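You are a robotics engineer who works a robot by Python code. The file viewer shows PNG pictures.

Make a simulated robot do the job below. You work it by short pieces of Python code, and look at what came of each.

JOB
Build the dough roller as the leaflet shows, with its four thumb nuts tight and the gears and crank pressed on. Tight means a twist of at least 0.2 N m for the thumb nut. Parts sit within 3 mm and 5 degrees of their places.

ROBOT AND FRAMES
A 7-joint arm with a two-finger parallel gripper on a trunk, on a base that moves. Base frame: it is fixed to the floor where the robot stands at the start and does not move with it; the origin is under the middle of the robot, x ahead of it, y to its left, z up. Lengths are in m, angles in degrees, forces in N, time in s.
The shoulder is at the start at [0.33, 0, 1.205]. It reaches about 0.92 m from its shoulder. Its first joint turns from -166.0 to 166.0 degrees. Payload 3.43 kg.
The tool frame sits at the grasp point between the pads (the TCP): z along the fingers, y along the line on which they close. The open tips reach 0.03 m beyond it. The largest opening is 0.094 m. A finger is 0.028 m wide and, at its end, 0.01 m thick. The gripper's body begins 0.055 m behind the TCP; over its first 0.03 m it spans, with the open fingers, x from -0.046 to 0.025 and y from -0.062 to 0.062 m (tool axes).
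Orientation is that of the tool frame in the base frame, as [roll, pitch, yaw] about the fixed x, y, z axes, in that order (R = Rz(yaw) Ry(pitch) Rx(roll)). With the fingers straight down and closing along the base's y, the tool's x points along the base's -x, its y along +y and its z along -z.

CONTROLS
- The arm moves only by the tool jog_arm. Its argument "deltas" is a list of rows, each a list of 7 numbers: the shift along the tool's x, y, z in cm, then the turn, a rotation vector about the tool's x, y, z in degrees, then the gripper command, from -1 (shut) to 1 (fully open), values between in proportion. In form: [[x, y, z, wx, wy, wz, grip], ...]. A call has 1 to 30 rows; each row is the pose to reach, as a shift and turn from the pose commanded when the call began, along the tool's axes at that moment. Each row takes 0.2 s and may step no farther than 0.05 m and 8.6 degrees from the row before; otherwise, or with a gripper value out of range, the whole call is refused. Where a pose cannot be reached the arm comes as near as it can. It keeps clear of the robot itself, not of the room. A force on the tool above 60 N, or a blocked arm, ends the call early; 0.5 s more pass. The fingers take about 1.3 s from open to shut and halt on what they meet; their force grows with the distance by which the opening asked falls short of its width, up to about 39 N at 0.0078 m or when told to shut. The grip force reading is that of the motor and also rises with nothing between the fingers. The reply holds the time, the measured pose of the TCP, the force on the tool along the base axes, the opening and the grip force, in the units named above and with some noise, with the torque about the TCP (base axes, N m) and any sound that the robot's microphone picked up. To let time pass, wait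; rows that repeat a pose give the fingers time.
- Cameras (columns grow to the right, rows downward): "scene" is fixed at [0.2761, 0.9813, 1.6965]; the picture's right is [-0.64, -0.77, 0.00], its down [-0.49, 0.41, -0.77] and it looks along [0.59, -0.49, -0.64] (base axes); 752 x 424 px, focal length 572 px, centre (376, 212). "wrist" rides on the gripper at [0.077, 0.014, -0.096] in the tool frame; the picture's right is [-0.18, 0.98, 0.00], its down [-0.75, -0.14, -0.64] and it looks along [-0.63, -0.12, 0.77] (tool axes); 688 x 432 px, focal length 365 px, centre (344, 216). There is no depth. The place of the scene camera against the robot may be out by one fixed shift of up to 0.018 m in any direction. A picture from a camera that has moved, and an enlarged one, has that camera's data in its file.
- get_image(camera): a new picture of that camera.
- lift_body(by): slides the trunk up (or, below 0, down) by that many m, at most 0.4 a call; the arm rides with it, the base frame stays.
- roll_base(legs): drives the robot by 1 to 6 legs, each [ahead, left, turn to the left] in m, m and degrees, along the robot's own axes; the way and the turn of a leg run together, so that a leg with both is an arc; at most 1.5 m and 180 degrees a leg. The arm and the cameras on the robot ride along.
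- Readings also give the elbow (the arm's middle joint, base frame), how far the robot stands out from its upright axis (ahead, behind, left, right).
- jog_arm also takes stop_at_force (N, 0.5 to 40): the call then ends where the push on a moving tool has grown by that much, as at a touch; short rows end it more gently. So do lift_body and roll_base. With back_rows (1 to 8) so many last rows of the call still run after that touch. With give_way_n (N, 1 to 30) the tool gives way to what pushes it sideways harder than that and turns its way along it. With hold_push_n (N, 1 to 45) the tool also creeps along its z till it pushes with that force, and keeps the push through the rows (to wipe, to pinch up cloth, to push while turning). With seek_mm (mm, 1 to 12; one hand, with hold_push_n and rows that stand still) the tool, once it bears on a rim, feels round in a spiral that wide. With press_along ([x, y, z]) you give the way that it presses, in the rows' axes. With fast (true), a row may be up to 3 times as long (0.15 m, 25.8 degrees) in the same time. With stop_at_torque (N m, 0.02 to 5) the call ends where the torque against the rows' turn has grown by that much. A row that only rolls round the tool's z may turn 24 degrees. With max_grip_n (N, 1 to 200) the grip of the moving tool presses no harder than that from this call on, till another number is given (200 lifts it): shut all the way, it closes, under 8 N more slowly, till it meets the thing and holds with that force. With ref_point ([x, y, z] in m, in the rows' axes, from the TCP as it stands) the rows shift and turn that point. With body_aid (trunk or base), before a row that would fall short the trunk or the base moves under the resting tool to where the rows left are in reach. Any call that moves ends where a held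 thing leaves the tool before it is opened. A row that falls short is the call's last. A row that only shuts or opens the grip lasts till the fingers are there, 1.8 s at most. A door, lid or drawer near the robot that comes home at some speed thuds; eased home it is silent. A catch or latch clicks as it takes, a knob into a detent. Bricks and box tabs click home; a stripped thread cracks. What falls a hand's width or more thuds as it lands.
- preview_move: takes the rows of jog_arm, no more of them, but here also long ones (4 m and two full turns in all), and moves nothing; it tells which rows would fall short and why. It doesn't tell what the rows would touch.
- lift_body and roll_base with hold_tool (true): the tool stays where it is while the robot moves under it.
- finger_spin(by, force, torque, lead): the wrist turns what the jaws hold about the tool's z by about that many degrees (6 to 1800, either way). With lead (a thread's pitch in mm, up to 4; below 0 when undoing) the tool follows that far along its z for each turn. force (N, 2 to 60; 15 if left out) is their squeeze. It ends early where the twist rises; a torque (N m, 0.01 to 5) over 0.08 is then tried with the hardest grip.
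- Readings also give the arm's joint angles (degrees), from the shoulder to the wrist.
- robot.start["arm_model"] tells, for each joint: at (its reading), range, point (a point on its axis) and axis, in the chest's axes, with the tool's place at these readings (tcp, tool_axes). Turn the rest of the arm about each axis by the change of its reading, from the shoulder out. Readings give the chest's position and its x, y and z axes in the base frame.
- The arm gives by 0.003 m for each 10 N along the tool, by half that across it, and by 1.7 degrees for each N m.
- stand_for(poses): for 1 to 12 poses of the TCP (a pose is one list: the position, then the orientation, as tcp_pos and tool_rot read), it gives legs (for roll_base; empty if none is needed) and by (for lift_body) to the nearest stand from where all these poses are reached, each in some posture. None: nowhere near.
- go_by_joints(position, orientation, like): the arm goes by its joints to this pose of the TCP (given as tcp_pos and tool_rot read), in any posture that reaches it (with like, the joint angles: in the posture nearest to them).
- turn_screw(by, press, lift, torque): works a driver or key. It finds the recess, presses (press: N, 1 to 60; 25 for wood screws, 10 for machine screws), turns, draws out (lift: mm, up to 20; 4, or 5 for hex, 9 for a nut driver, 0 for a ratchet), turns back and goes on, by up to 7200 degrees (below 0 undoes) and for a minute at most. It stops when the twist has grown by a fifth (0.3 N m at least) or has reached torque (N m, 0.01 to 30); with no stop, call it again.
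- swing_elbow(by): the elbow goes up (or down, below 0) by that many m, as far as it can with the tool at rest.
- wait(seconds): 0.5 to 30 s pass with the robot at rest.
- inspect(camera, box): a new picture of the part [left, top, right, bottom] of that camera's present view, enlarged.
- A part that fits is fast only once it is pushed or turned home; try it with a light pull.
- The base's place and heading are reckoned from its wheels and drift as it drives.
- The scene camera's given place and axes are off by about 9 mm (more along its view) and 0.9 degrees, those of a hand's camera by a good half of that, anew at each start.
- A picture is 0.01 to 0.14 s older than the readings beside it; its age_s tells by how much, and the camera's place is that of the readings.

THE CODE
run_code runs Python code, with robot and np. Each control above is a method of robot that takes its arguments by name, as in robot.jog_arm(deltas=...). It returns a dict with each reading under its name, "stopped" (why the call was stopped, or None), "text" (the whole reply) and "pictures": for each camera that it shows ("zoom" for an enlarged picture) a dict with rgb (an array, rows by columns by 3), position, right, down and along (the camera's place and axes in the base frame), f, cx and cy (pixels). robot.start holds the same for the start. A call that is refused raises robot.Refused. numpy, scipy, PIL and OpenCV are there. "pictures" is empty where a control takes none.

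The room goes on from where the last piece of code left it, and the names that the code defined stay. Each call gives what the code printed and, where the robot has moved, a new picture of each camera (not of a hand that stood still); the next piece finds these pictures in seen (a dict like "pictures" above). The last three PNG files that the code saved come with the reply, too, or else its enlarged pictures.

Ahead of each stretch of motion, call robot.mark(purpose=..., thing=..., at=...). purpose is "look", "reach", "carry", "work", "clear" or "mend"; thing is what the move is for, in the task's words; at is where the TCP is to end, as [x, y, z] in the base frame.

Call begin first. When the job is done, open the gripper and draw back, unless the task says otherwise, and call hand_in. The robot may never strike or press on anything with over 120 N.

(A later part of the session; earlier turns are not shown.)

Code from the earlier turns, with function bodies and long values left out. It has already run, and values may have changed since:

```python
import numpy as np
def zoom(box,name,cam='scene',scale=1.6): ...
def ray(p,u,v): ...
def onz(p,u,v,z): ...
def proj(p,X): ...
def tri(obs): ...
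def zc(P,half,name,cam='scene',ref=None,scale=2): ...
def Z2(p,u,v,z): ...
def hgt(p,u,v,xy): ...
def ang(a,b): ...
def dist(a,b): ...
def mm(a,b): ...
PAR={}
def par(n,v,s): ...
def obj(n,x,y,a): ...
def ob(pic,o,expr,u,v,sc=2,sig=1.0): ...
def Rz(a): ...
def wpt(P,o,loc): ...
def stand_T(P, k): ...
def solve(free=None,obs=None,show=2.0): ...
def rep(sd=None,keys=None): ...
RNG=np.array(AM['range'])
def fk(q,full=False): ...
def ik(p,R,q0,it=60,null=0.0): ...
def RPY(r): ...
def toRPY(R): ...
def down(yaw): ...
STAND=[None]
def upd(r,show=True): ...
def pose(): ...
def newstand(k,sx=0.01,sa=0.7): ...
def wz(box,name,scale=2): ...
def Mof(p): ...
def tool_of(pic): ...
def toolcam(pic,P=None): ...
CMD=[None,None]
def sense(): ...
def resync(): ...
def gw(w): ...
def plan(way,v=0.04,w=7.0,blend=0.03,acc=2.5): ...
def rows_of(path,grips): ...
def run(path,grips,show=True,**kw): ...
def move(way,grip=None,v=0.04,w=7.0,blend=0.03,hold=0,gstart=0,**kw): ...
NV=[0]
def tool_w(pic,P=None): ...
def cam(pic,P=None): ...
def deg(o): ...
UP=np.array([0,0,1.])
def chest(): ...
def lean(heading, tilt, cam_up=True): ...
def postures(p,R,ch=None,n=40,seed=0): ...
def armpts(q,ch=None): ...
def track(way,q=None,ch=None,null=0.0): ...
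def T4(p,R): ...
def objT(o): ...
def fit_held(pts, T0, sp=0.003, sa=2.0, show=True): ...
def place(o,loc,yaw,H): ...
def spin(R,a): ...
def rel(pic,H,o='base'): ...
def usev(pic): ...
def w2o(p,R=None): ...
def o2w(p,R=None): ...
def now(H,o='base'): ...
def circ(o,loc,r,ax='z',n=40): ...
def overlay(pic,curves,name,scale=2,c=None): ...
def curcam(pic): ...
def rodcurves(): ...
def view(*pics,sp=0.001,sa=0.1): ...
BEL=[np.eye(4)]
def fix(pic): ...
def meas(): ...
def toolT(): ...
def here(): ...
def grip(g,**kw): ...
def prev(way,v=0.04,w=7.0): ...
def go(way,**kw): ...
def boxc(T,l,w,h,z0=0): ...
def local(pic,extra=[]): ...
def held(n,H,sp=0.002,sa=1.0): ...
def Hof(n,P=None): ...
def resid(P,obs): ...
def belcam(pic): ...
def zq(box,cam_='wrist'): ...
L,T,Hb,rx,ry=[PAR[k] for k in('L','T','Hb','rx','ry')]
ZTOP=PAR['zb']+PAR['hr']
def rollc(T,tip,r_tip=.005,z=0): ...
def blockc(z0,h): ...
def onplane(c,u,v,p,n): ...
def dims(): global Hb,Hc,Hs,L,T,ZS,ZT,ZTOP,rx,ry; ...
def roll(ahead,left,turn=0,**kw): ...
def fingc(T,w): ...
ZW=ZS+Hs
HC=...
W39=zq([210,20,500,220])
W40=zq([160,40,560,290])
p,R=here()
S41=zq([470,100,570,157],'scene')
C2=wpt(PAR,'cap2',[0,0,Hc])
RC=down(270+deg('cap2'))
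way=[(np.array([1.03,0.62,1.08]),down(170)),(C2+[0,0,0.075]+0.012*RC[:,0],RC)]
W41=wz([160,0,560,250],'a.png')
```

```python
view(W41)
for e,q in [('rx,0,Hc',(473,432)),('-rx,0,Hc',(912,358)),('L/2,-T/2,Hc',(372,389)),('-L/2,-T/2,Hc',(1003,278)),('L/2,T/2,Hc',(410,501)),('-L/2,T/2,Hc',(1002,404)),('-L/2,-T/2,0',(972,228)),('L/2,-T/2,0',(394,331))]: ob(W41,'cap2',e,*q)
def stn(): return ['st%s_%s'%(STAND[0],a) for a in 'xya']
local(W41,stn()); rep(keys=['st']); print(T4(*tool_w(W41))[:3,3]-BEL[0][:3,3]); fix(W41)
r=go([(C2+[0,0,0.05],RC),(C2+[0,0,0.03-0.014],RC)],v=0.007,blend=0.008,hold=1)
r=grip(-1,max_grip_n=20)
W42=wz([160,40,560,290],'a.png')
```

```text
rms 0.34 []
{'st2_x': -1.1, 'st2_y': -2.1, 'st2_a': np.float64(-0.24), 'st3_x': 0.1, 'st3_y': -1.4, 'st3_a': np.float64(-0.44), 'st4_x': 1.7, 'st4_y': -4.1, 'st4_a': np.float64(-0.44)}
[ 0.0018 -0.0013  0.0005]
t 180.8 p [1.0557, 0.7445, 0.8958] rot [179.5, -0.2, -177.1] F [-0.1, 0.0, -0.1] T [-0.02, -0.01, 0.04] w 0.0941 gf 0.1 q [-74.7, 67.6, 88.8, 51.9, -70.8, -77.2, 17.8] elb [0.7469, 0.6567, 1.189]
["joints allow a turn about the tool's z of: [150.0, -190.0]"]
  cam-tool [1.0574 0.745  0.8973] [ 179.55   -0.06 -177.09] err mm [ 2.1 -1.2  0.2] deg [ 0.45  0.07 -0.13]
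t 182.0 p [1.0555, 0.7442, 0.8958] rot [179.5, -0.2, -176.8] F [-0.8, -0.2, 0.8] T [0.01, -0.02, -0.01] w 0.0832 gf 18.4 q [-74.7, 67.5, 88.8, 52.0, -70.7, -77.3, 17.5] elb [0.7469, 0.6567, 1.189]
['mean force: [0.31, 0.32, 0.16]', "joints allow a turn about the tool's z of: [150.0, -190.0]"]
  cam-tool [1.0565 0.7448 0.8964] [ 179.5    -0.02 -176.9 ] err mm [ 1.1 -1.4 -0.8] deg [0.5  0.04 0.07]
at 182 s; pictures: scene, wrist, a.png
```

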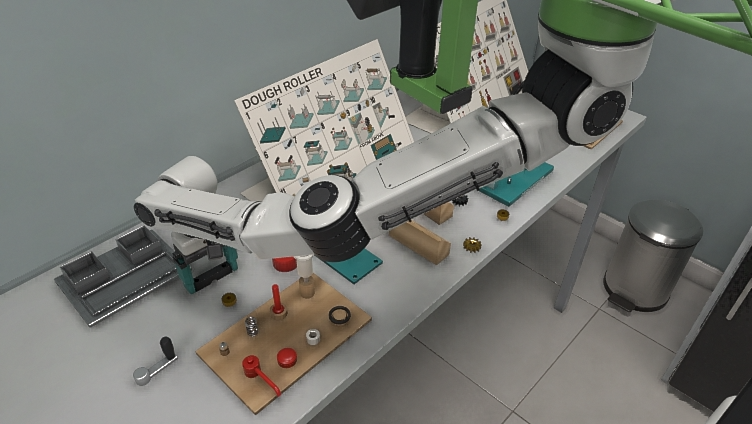

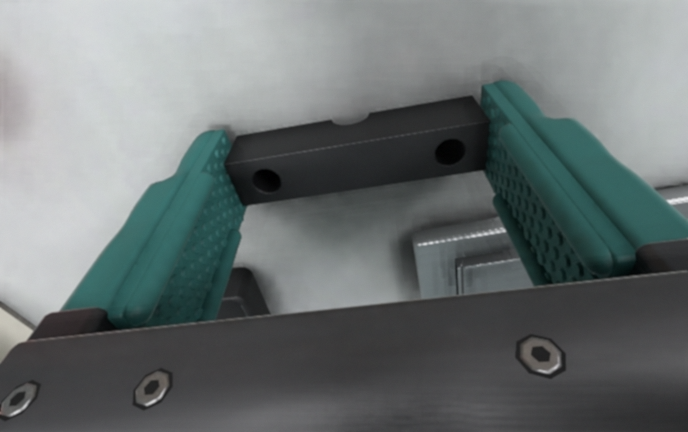

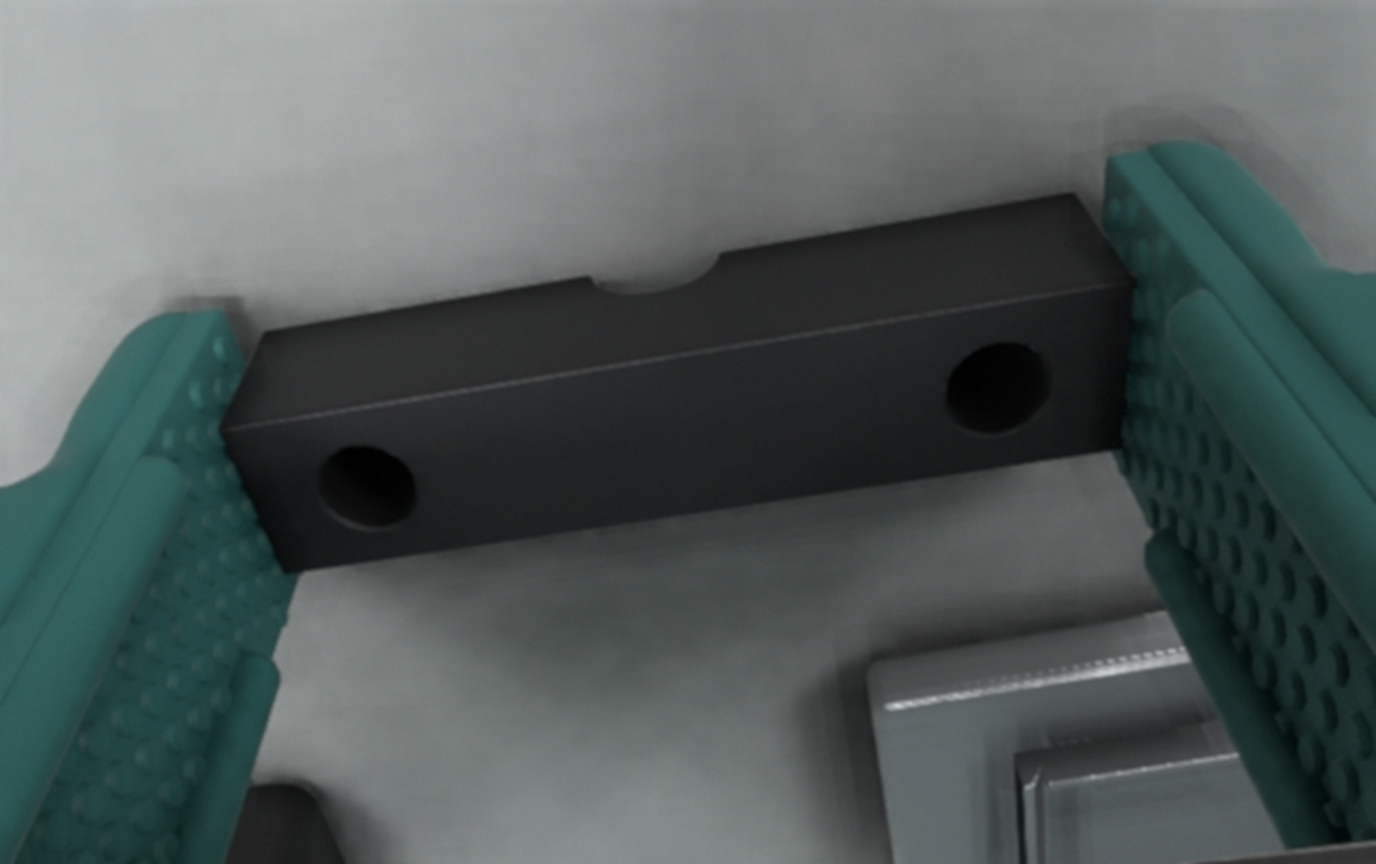

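```python
H0=np.linalg.inv(BEL[0])@objT('cap2')
HC=fit_held([(W42,[rx,0,Hc],367,487),(W42,[-rx,0,Hc],997,389),(W42,[L/2,-T/2,Hc],222,431),(W42,[-L/2,-T/2,Hc],1135,281),(W42,[L/2,T/2,Hc],286,574),(W42,[-L/2,-T/2,0],1074,193),(W42,[L/2,-T/2,0],264,332)],H0,sa=0.4)
p,R=here()
ph,Rh_=place('base',[0,ry,ZTOP+0.022],180,HC)
way=[(p+[0,0,0.10],R),(np.array([1.02,0.62,1.09]),down(165)),(np.array([0.98,0.3,1.095]),down(115)),(ph+[0.0,0.03,0.012],Rh_),(ph,Rh_)]
robot.mark(purpose='carry',thing='second cap',at=list(place('base',[0,ry,ZW],180,HC)[0]))
r=go(way,v=0.04,blend=0.03,hold=2)
W43=zq([210,20,500,220]); overlay(W43,rodcurves(),'a.png',c=belcam(W43))
W43b=zq([230,170,520,330]); overlay(W43b,rodcurves(),'b.png',c=belcam(W43b))
```

```text
held: shift mm [-0.7 -0.1  0.3] deg [ 0.3   0.3  -0.02] res [ 0.5  0.3  0.1  0.3 -1.1 -0.5 -0.2 -0.3  0.1  0.   0.   0.   0.7  0.1]
t 186.9 p [0.938, 0.0989, 1.0685] rot [179.7, 0.0, 97.5] F [1.3, 0.7, -0.6] T [-0.01, -0.04, -0.04] w 0.0832 gf 18.3 q [-20.2, 77.8, 88.9, 112.6, -78.7, -95.6, -9.3] elb [0.9744, 0.4276, 1.2462]
['mean force: [0.16, -0.13, -0.27]', "joints allow a turn about the tool's z of: [180.0, -170.0]"]
  cam-tool [0.9378 0.097  1.0699] [179.74   0.23  97.44] err mm [ 3.  -4.5 -4.8] deg [ 0.07  0.05 -0.03]
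at 187 s; pictures: scene, wrist, a.png, b.png
```

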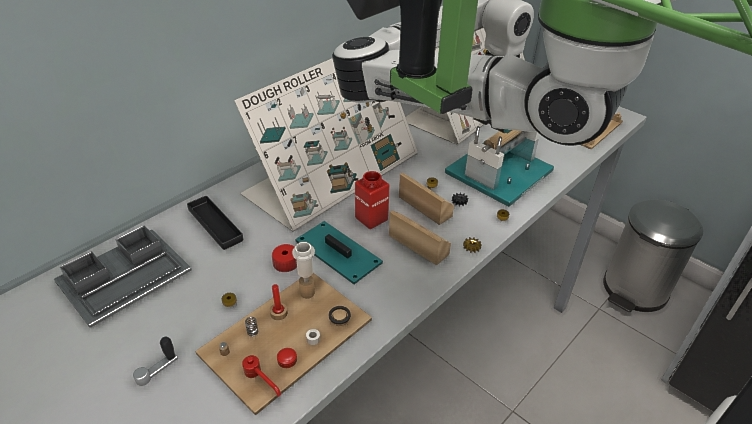

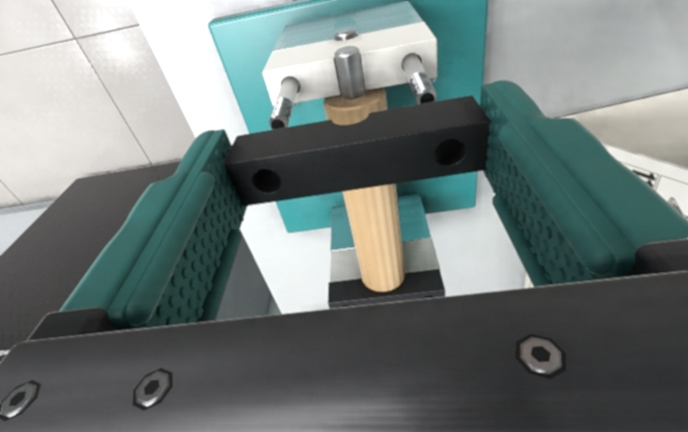

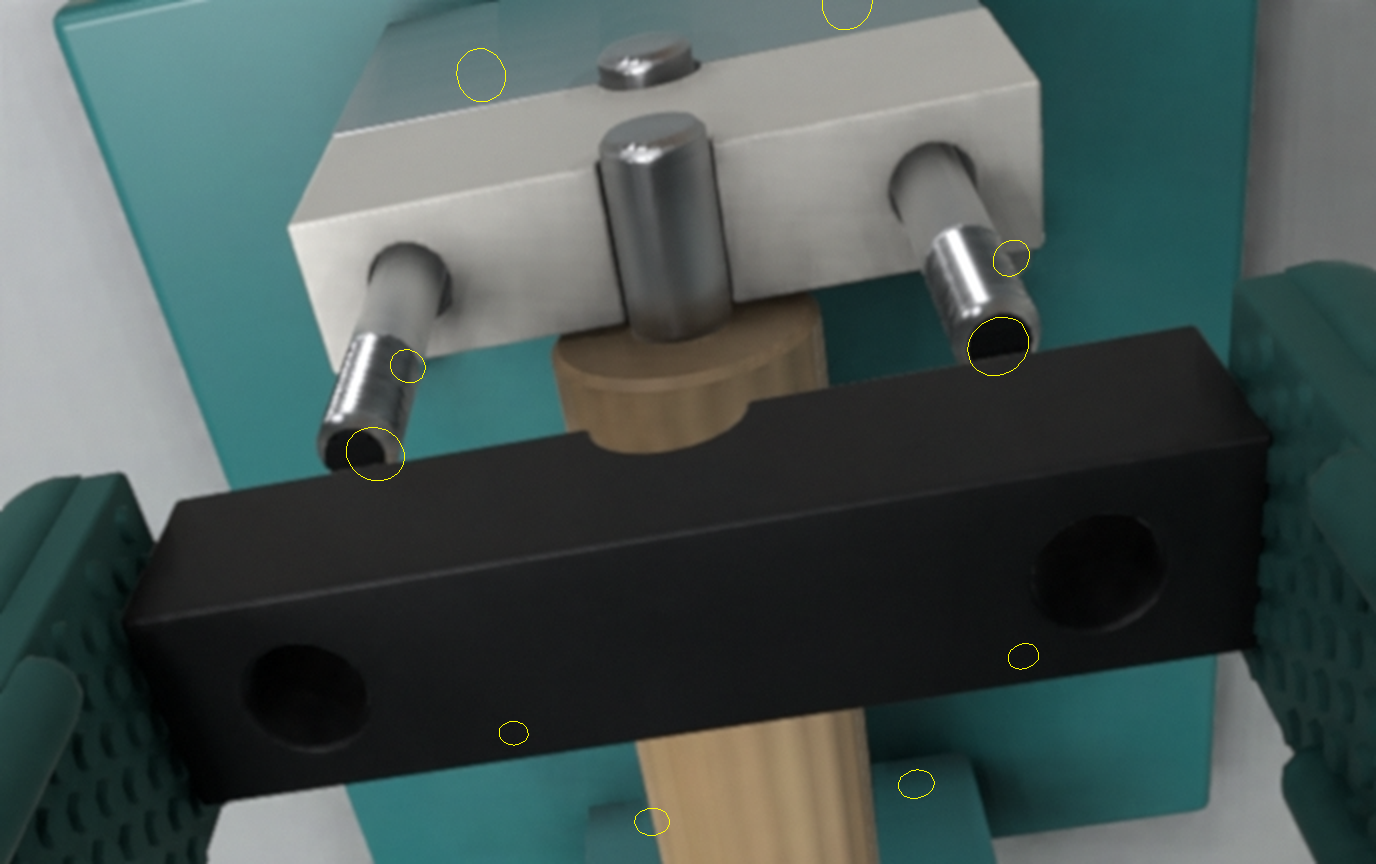

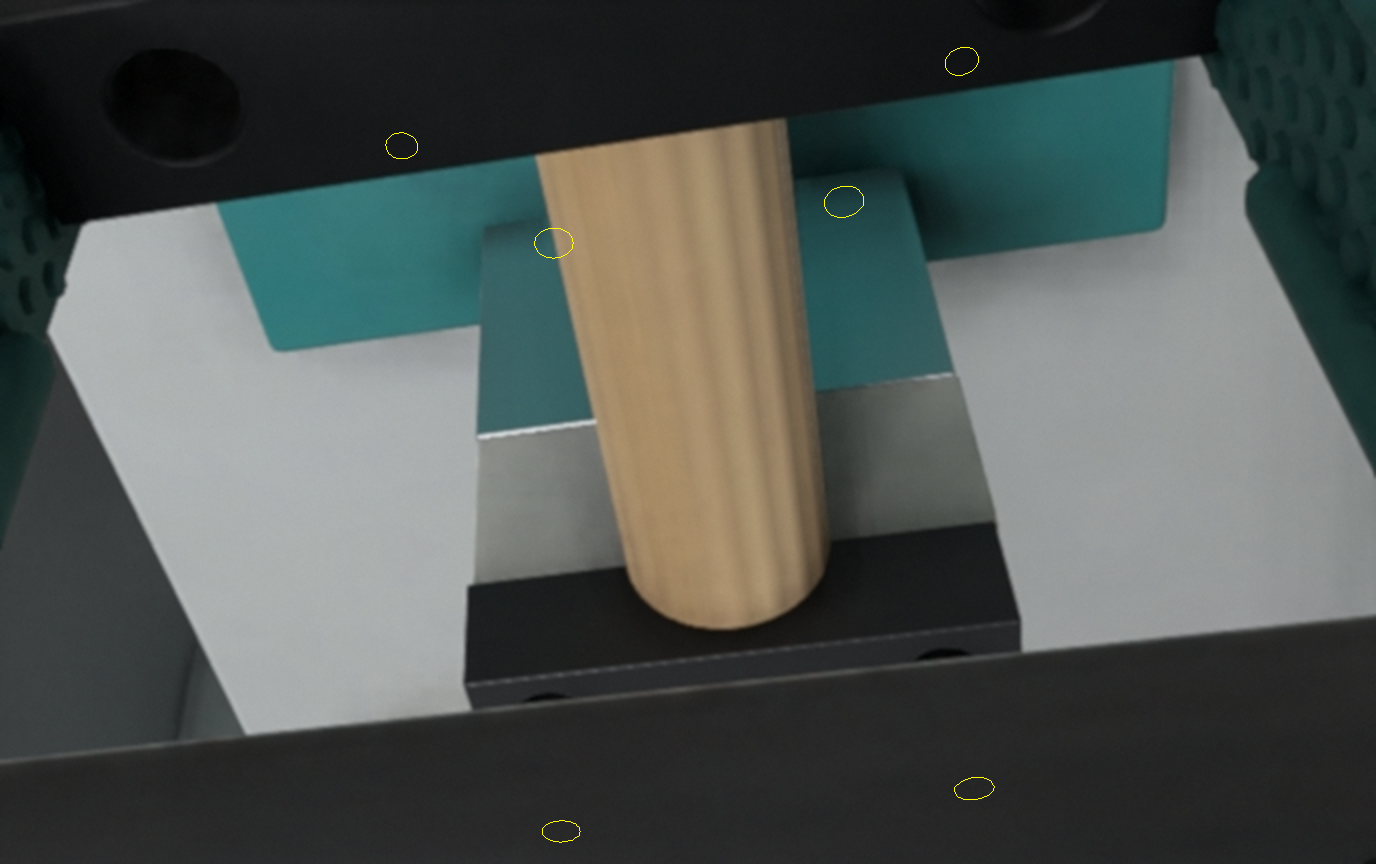

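```python
view(W43,W43b); ob(W43,'base','-rx,ry,zb+hr',355,454);ob(W43,'base','rx,ry,zb+hr',998,345)
ob(W43b,'base','-bx,-by,zb',275,352,sig=3);ob(W43b,'base','bx,-by,zb',1165,229,sig=3)
sd=solve(); dims(); rep(keys=['st4','v%d'%NV[0]]); rel(W43,HC); fix(W43)
r=go([place('base',[0,ry,ZTOP+0.006],180,HC),place('base',[0,ry,ZW-0.001],180,HC)],v=0.005,blend=0,stop_at_force=18); now(HC)
W44=zq([160,40,560,290]); overlay(W44,rodcurves()+boxc(objT('base')@T4([0,ry,ZW],np.eye(3)),L,T,Hc),'a.png',c=belcam(W44))
```

```text
rms 0.48 [('A2', '-L/2,-Hb/2,T', array([-3.1, -0.6]))]
{'st4_x': 0.0, 'st4_y': -2.8, 'st4_a': np.float64(-0.55), 'v24_tx': -0.3, 'v24_rx': -0.9, 'v24_ty': 0.9, 'v24_ry': 0.2, 'v24_tz': 0.1, 'v24_rz': 0.7}
part in base [  0.8  77.8 172.9] [ -0.02  -0.07 179.91]
t 190.2 p [0.9353, 0.1018, 1.0079] rot [179.5, 0.2, 97.5] F [0.7, 1.5, 3.3] T [0.11, -0.06, -0.01] w 0.0832 gf 17.8 q [-21.3, 73.3, 95.2, 111.0, -72.0, -91.3, -7.9] elb [0.966, 0.4295, 1.2166]
["joints allow a turn about the tool's z of: [180.0, -170.0]"]
  cam-tool [0.9366 0.1011 1.0095] [179.53   0.23  97.54] err mm [-0.1  1.9  2.6] deg [ 0.04 -0.14  0.01]
part in base [  0.   80.1 109.9] [  0.   0. 180.]
at 190 s; pictures: scene, wrist, a.png
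```

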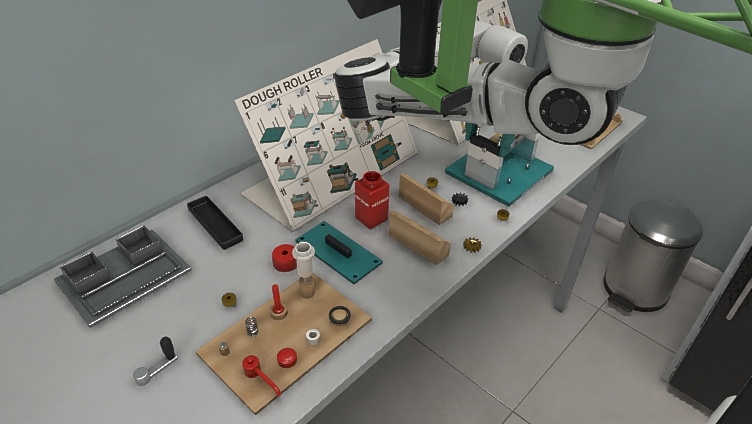

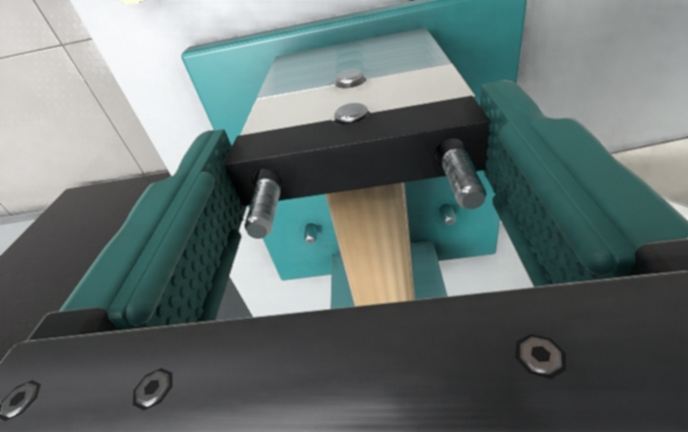

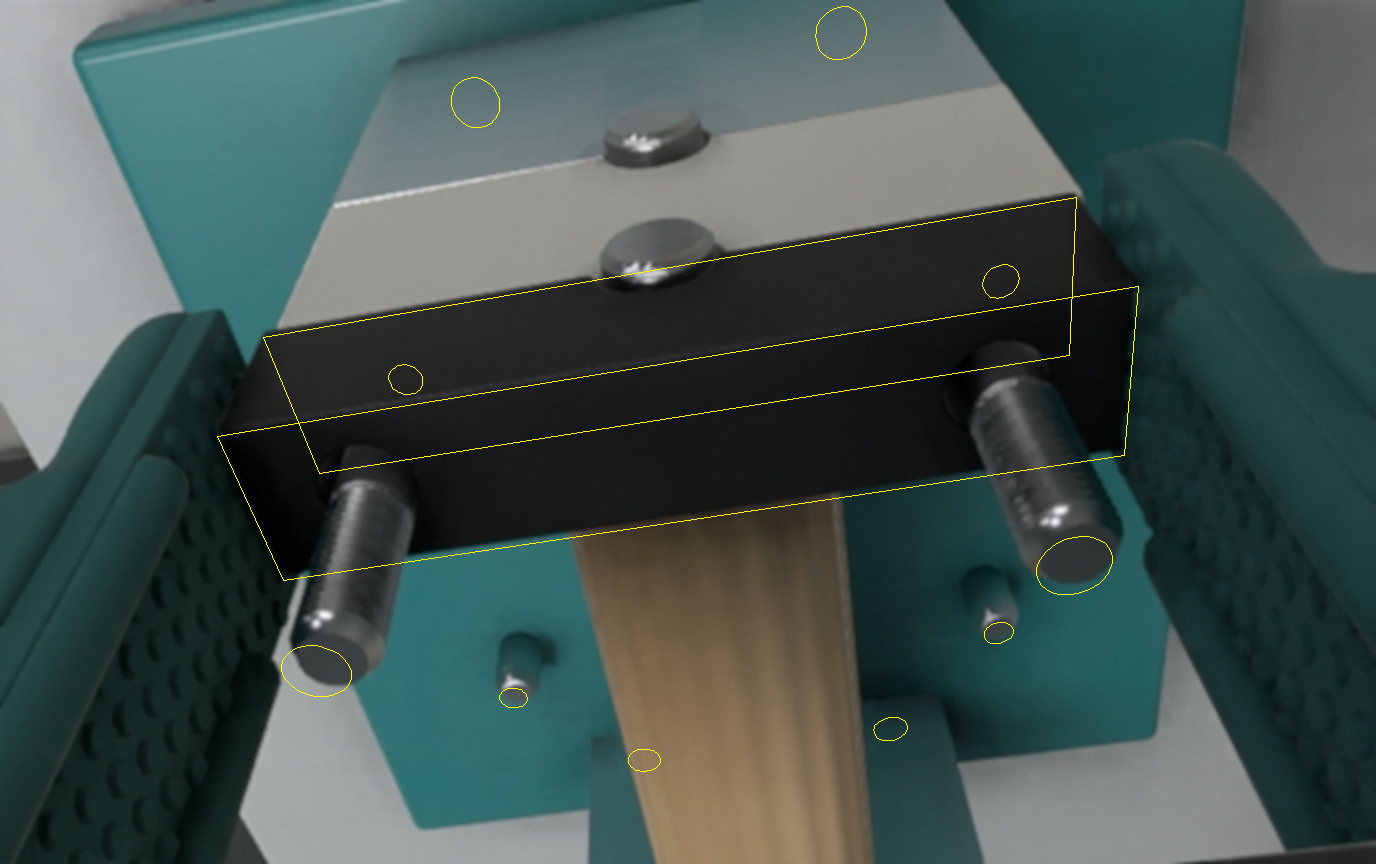

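```python
import inspect as _i
print(here()); print(meas()); print(chest())
print(len(PAR)); print([k for k in PAR if not k.startswith('W') ][:300])
```

```text
(array([0.9374, 0.0978, 1.007 ]), array([[-0.1221,  0.9925,  0.0059],
       [ 0.9925,  0.1222, -0.0045],
       [-0.0052,  0.0053, -1.    ]]))
[[-0.122   0.9925  0.0086  0.9366]
 [ 0.9925  0.122  -0.0036  0.1001]
 [-0.0046  0.0081 -1.      1.0088]
 [ 0.      0.      0.      1.    ]]
[0.6213 0.337  1.3286]
274
['s_rx', 's_tx', 'w_rx', 'w_tx', 's_ry', 's_ty', 'w_ry', 'w_ty', 's_rz', 's_tz', 'w_rz', 'w_tz', 'ZT', 'zb', 'rx', 'ry', 'hr', 'px', 'py', 'hp', 'bx', 'by', 'L', 'T', 'Hb', 'Hs', 'Hc', 'Lt', 'Tt', 'RL', 'RW', 'RH', 'Rh', 'Rf', 'Hn', 'Hg', 'base_x', 'base_y', 'base_a', 'A_x', 'A_y', 'A_a', 'B_x', 'B_y', 'B_a', 'sp1_x', 'sp1_y', 'sp1_a', 'sp2_x', 'sp2_y', 'sp2_a', 'cap1_x', 'cap1_y', 'cap1_a', 'cap2_x', 'cap2_y', 'cap2_a', 'top_x', 'top_y', 'top_a', 'ramp1_x', 'ramp1_y', 'ramp1_a', 'ramp2_x', 'ramp2_y', 'ramp2_a', 'fx', 'fy', 'fz', 'v1_tx', 'v1_rx', 'v1_ty', 'v1_ry', 'v1_tz', 'v1_rz', 'v2_tx', 'v2_rx', 'v2_ty', 'v2_ry', 'v2_tz', 'v2_rz', 'A2_x', 'A2_y', 'A2_a', 'v3_tx', 'v3_rx', 'v3_ty', 'v3_ry', 'v3_tz', 'v3_rz', 'v4_tx', 'v4_rx', 'v4_ty', 'v4_ry', 'v4_tz', 'v4_rz', 'v5_tx', 'v5_rx', 'v5_ty', 'v5_ry', 'v5_tz', 'v5_rz', 'v6_tx', 'v6_rx', 'v6_ty', 'v6_ry', 'v6_tz', 'v6_rz', 'ht', 'v7_tx', 'v7_rx', 'v7_ty', 'v7_ry', 'v7_tz', 'v7_rz', 'v8_tx', 'v8_rx', 'v8_ty', 'v8_ry', 'v8_tz', 'v8_rz', 'v9_tx', 'v9_rx', 'v9_ty', 'v9_ry', 'v9_tz', 'v9_rz', 'v10_tx', 'v10_rx', 'v10_ty', 'v10_ry', 'v10_tz', 'v10_rz', 'hB_tx', 'hB_rx', 'hB_ty', 'hB_ry', 'hB_tz', 'hB_rz', 'v11_tx', 'v11_rx', 'v11_ty', 'v11_ry', 'v11_tz', 'v11_rz', 'v12_tx', 'v12_rx', 'v12_ty', 'v12_ry', 'v12_tz', 'v12_rz', 'ro1_x', 'ro1_y', 'ro1_a', 'ro2_x', 'ro2_y',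 'ro2_a', 'hR', 'yl', 'yl2', 'ysh', 'yb', 'ys', 'v13_tx', 'v13_rx', 'v13_ty', 'v13_ry', 'v13_tz', 'v13_rz', 'v14_tx', 'v14_rx', 'v14_ty', 'v14_ry', 'v14_tz', 'v14_rz', 'v15_tx', 'v15_rx', 'v15_ty', 'v15_ry', 'v15_tz', 'v15_rz', 'hS1_tx', 'hS1_rx', 'hS1_ty', 'hS1_ry', 'hS1_tz', 'hS1_rz', 'v16_tx', 'v16_rx', 'v16_ty', 'v16_ry', 'v16_tz', 'v16_rz', 'st2_x', 'st2_y', 'st2_a', 'v17_tx', 'v17_rx', 'v17_ty', 'v17_ry', 'v17_tz', 'v17_rz', 'n1_x', 'n1_y', 'n1_a', 'n2_x', 'n2_y', 'n2_a', 'n3_x', 'n3_y', 'n3_a', 'n4_x', 'n4_y', 'n4_a', 'v18_tx', 'v18_rx', 'v18_ty', 'v18_ry', 'v18_tz', 'v18_rz', 'st3_x', 'st3_y', 'st3_a', 'hS2_tx', 'hS2_rx', 'hS2_ty', 'hS2_ry', 'hS2_tz', 'hS2_rz', 'v19_tx', 'v19_rx', 'v19_ty', 'v19_ry', 'v19_tz', 'v19_rz', 'hR2_tx', 'hR2_rx', 'hR2_ty', 'hR2_ry', 'hR2_tz', 'hR2_rz', 'v20_tx', 'v20_rx', 'v20_ty', 'v20_ry', 'v20_tz', 'v20_rz', 'v21_tx', 'v21_rx', 'v21_ty', 'v21_ry', 'v21_tz', 'v21_rz', 'v22_tx', 'v22_rx', 'v22_ty', 'v22_ry', 'v22_tz', 'v22_rz', 'st4_x', 'st4_y', 'st4_a', 'v23_tx', 'v23_rx', 'v23_ty', 'v23_ry', 'v23_tz', 'v23_rz', 'v24_tx', 'v24_rx', 'v24_ty', 'v24_ry', 'v24_tz', 'v24_rz']
at 190 s; pictures: none, as the robot has not moved
```

```python
zoom([0,0,752,424],'a.png','scene',1.8)
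Wnow=wz([0,0,688,432],'b.png')
```

```text
at 190 s; pictures: a.png, b.png
```

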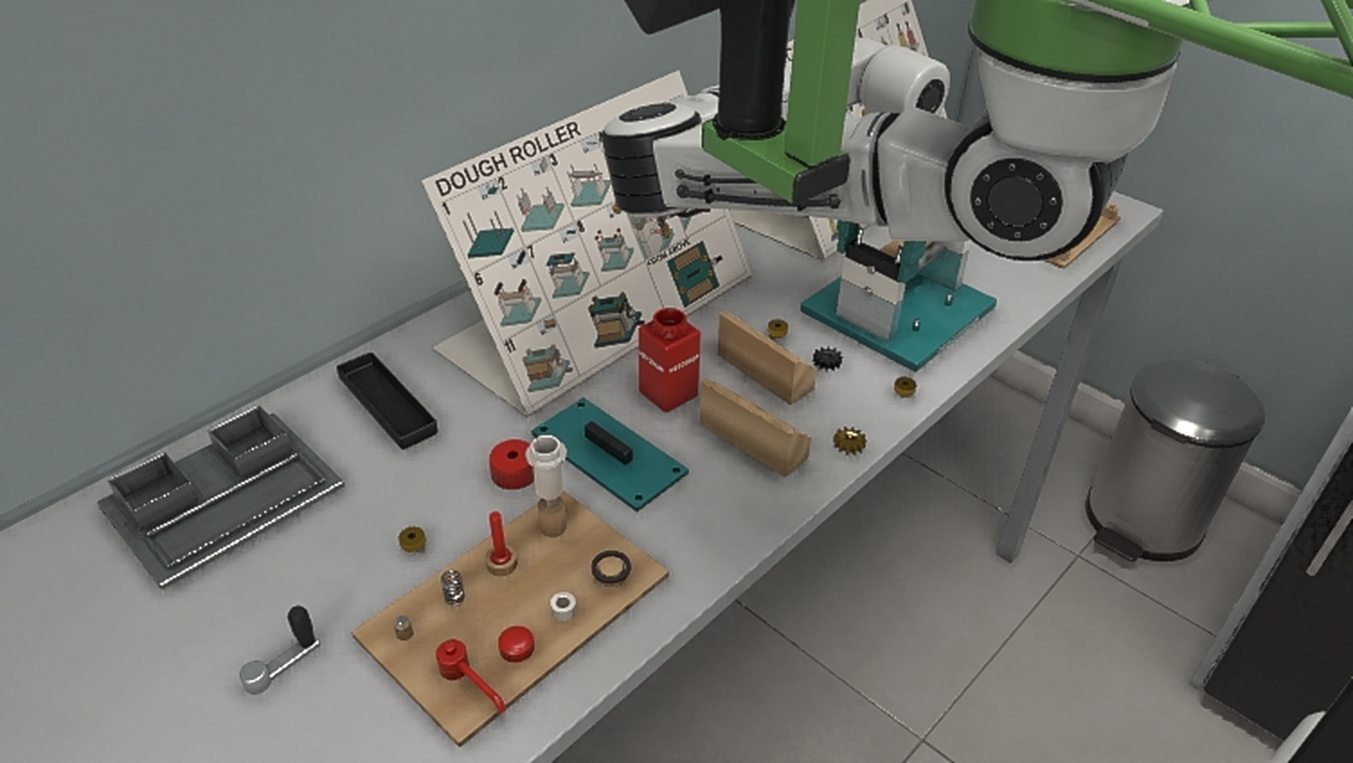

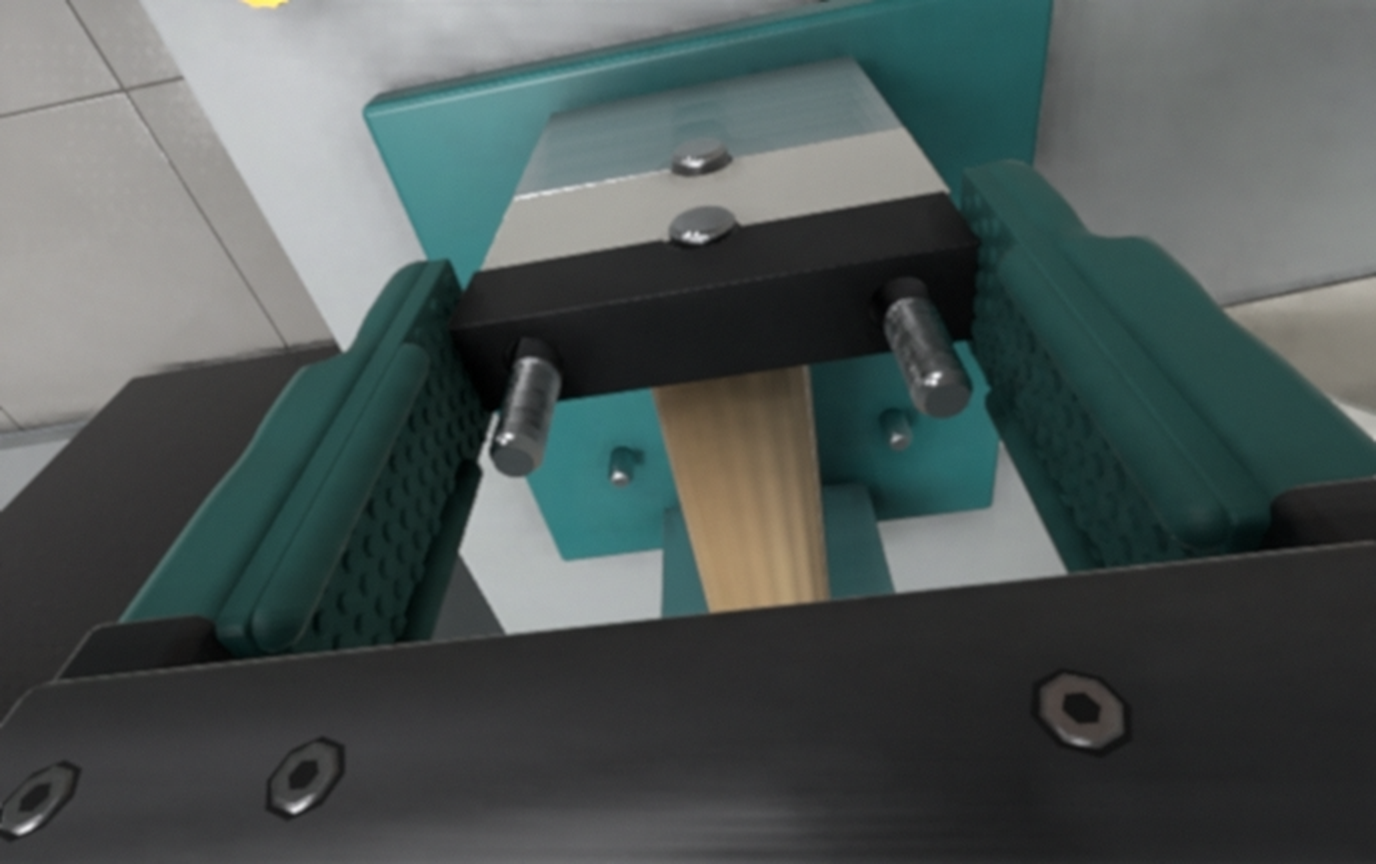

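```python
Zt=zoom([280,205,405,290],'a.png','scene',2)
print(RNG.T)
pt=wpt(PAR,'top',[0,0,0]); print(pt,deg('top'))
p0,R0=here()
for h in (7,187):
    CMD[0],CMD[1]=p0,R0
    way=[(p0+[0,0,.08],R0),(np.r_[pt[:2],1.07],down(h)),(np.r_[pt[:2],0.905],down(h))]
    q=track([w2o(p,R) for p,R in way])
rep(keys=['top','Lt','Tt','ht','Hn','Hg','rx','ry'])
```

```text
[[-164.  -66. -147.    2. -164. -115. -172.]
 [ 164.  124.  147.  147.  164.  115.  172.]]
[0.9696 0.4981 0.8616] -82.9704775899313
[-81.  74. 112. 105. -68. -74. 143.] {'sh': array([0.62, 0.34, 1.33]), 'el': array([0.71, 0.68, 1.21]), 'f0': array([0.81, 0.66, 1.17]), 'f6': array([1.  , 0.56, 1.11]), 'wr': array([0.97, 0.5 , 1.11]), 'tcp': array([0.97, 0.5 , 0.91])}
[-86.  64. 104. 106. -61. -85. -32.] {'sh': array([0.62, 0.34, 1.33]), 'el': array([0.68, 0.66, 1.16]), 'f0': array([0.79, 0.65, 1.13]), 'f6': array([0.99, 0.56, 1.11]), 'wr': array([0.97, 0.5 , 1.11]), 'tcp': array([0.97, 0.5 , 0.91])}
{'rx': 30.0, 'ry': 80.1, 'Lt': 177.4, 'Tt': 7.4, 'Hn': 15.4, 'Hg': 12.0, 'top_x': 969.6, 'top_y': 498.1, 'top_a': np.float64(-82.97), 'ht': 19.6}
at 190 s; pictures: a.png
```

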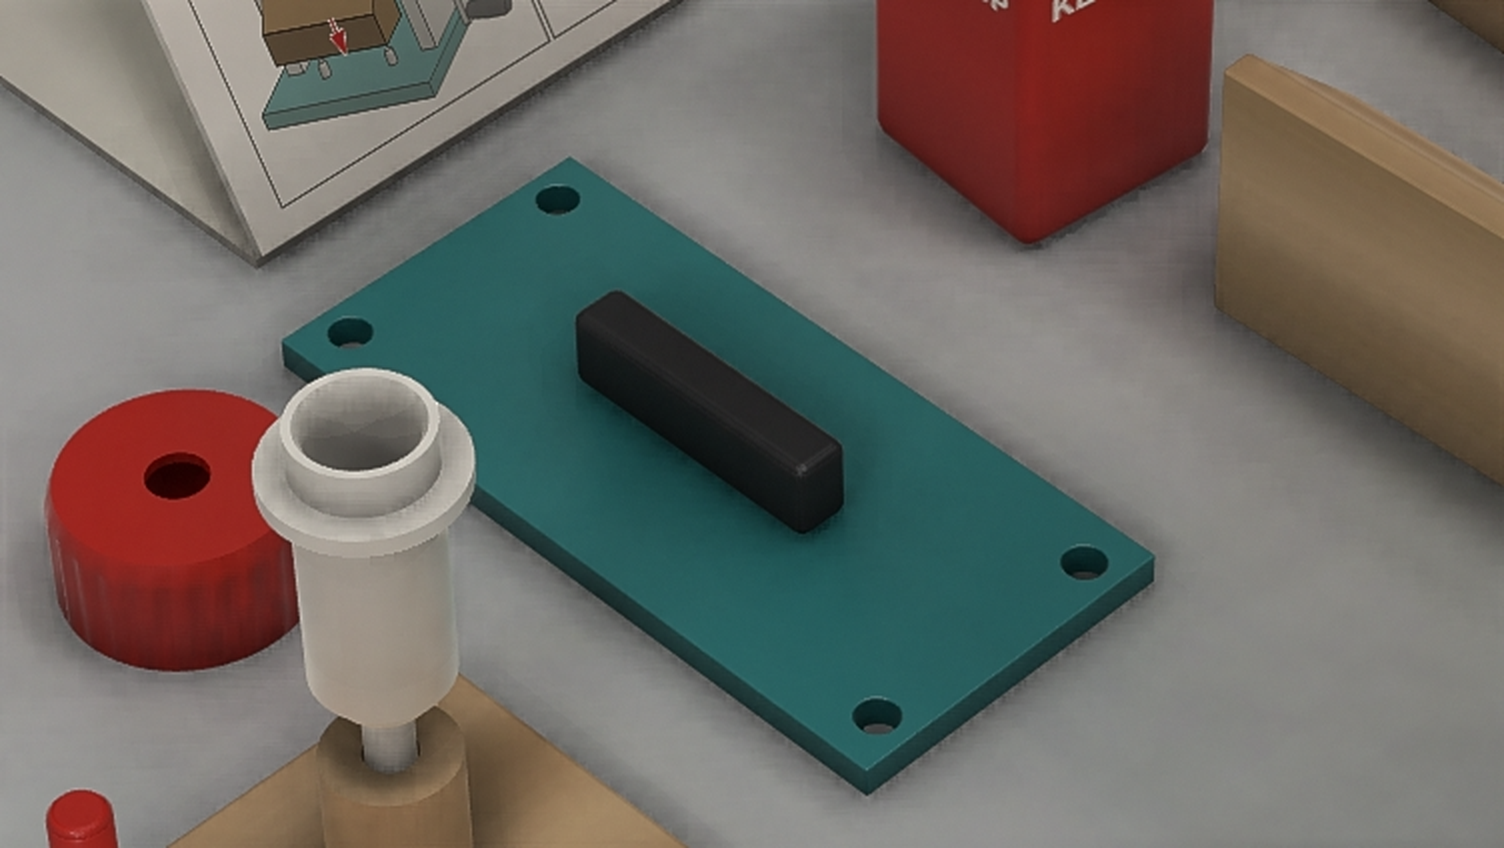

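```python
p0,R0=here()
robot.mark(purpose='clear',thing='left cap',at=[float(x) for x in p0+[0,0,.07]])
grip(1.0)
Rt=down(187); ph=np.r_[pt[:2],1.0]+Rt[:,0]*0.07
robot.mark(purpose='reach',thing='top plate',at=[float(x) for x in np.r_[pt[:2],0.902]])
r=go([(p0+[0,0,.075],R0),(np.array([0.91,0.33,1.08]),down(160)),(ph,Rt)],v=0.04,w=8,blend=0.03,hold=2,grip=gw(0.045),gstart=0.4)
W40=wz([0,0,688,432],'a.png')
overlay(W40,boxc(objT('top'),0.083,PAR['Lt'],PAR['Tt'])+[(circ('top',[sx*rx,sy*ry,PAR['Tt']],.0045),'yellow') for sx in(1,-1) for sy in(1,-1)],'b.png',c=belcam(W40))
```

```text
t 191.4 p [0.9356, 0.1018, 1.0075] rot [179.6, 0.1, 97.5] F [-0.3, 0.4, 0.3] T [-0.02, 0.0, 0.03] w 0.0942 gf 0.1 q [-21.4, 73.2, 95.3, 110.9, -72.1, -91.2, -7.8] elb [0.966, 0.4295, 1.2166]
['mean force: [-0.05, 0.06, 0.34]', "joints allow a turn about the tool's z of: [180.0, -170.0]"]
  cam-tool [0.9369 0.1011 1.0091] [179.59   0.23  97.49] err mm [0.1 1.9 2.2] deg [ 0.03 -0.09 -0.04]
t 195.5 p [0.8927, 0.4938, 1.0023] rot [179.6, 0.0, -172.4] F [0.0, 0.3, -0.5] T [0.04, -0.04, 0.0] w 0.0449 gf 0.0 q [-93.8, 76.4, 102.6, 125.1, -71.4, -88.1, -40.8] elb [0.6328, 0.6978, 1.2318]
['mean force: [0.41, -0.18, -0.52]', "joints allow a turn about the tool's z of: [80.0, -140.0]"]
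  cam-tool [0.8939 0.4947 1.0037] [ 179.66    0.19 -172.35] err mm [-2.1  4.1  3.4] deg [ 0.31 -0.13  0.14]
at 195 s; pictures: scene, wrist, a.png, b.png
```

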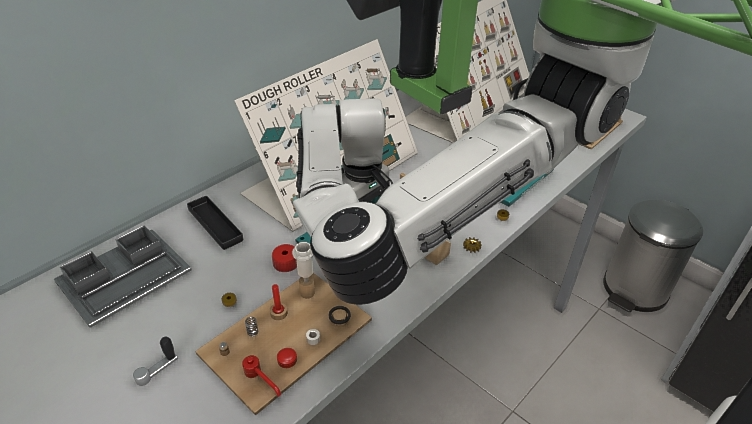

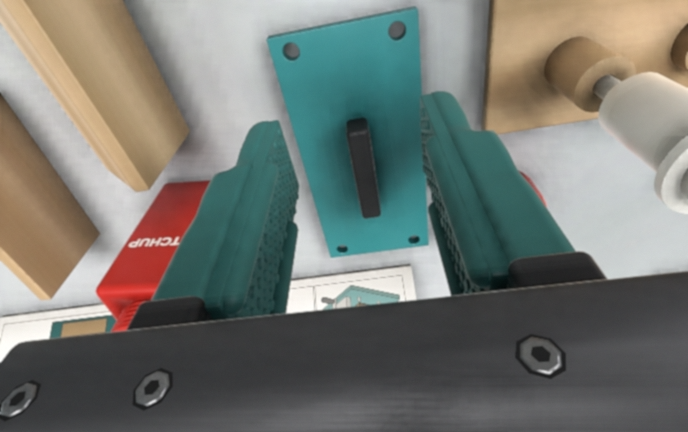

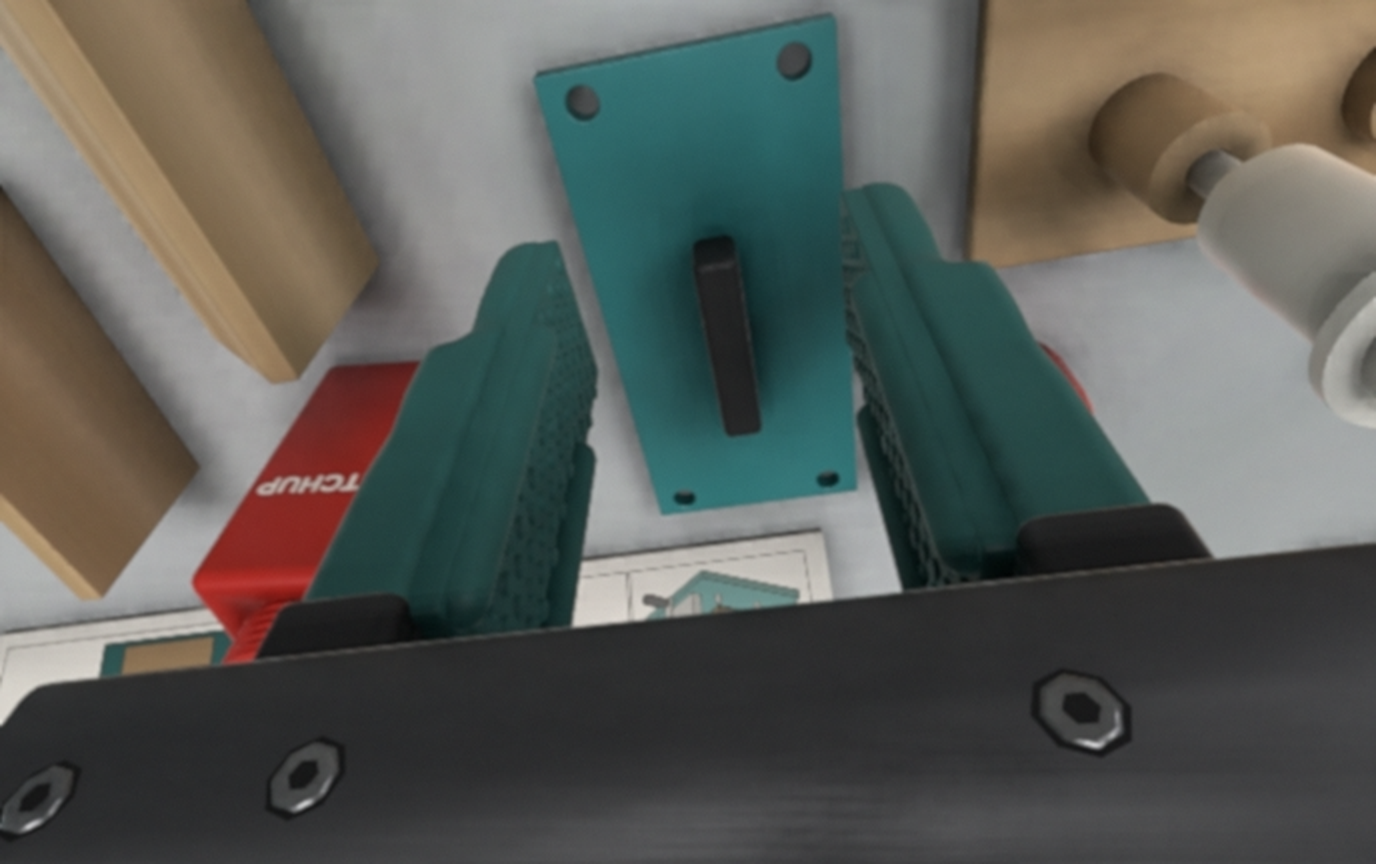

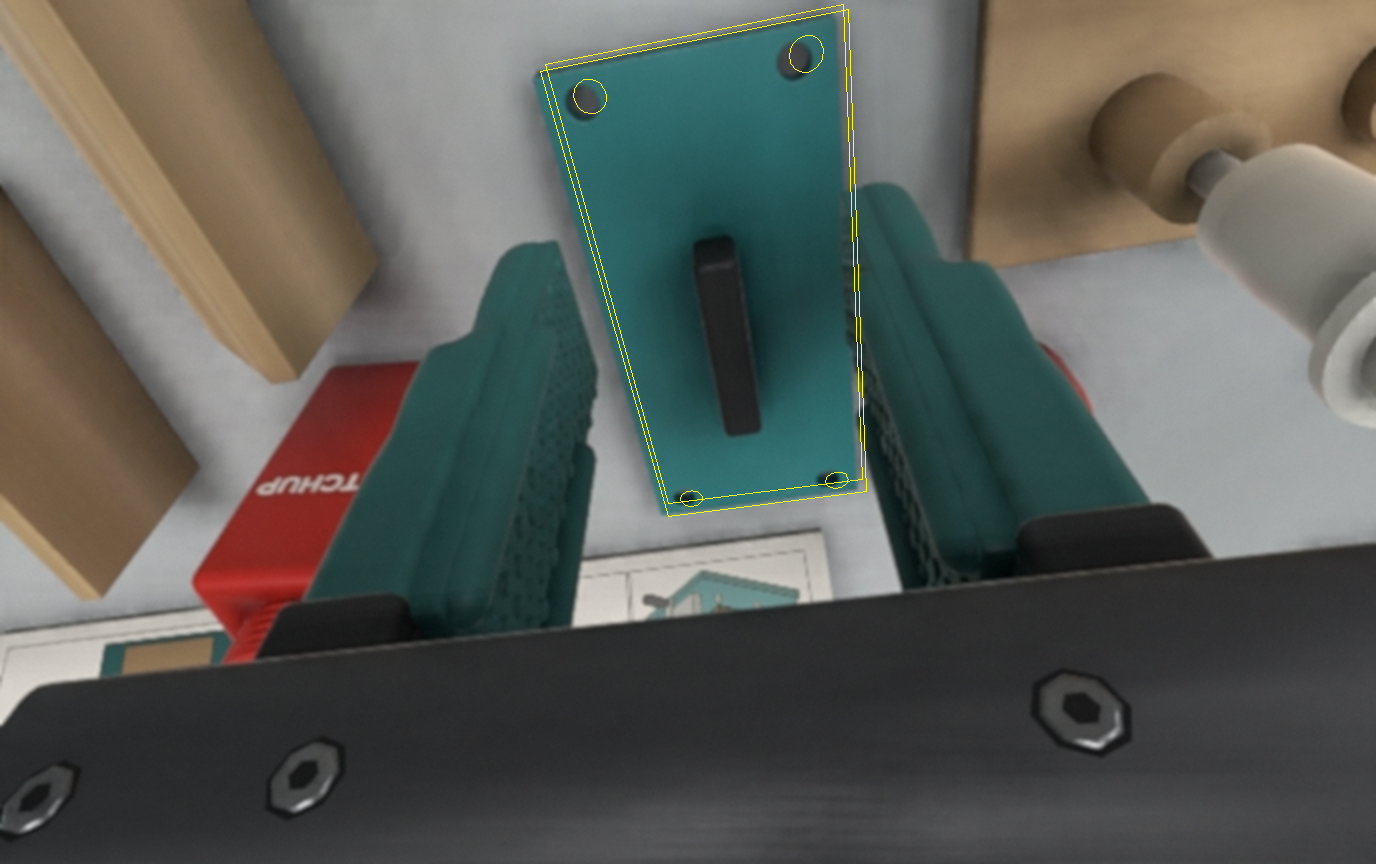

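```python
W40a=wz([240,0,470,144],'a.png'); W40b=wz([270,130,480,262],'b.png')
```

```text
at 195 s; pictures: a.png, b.png
```

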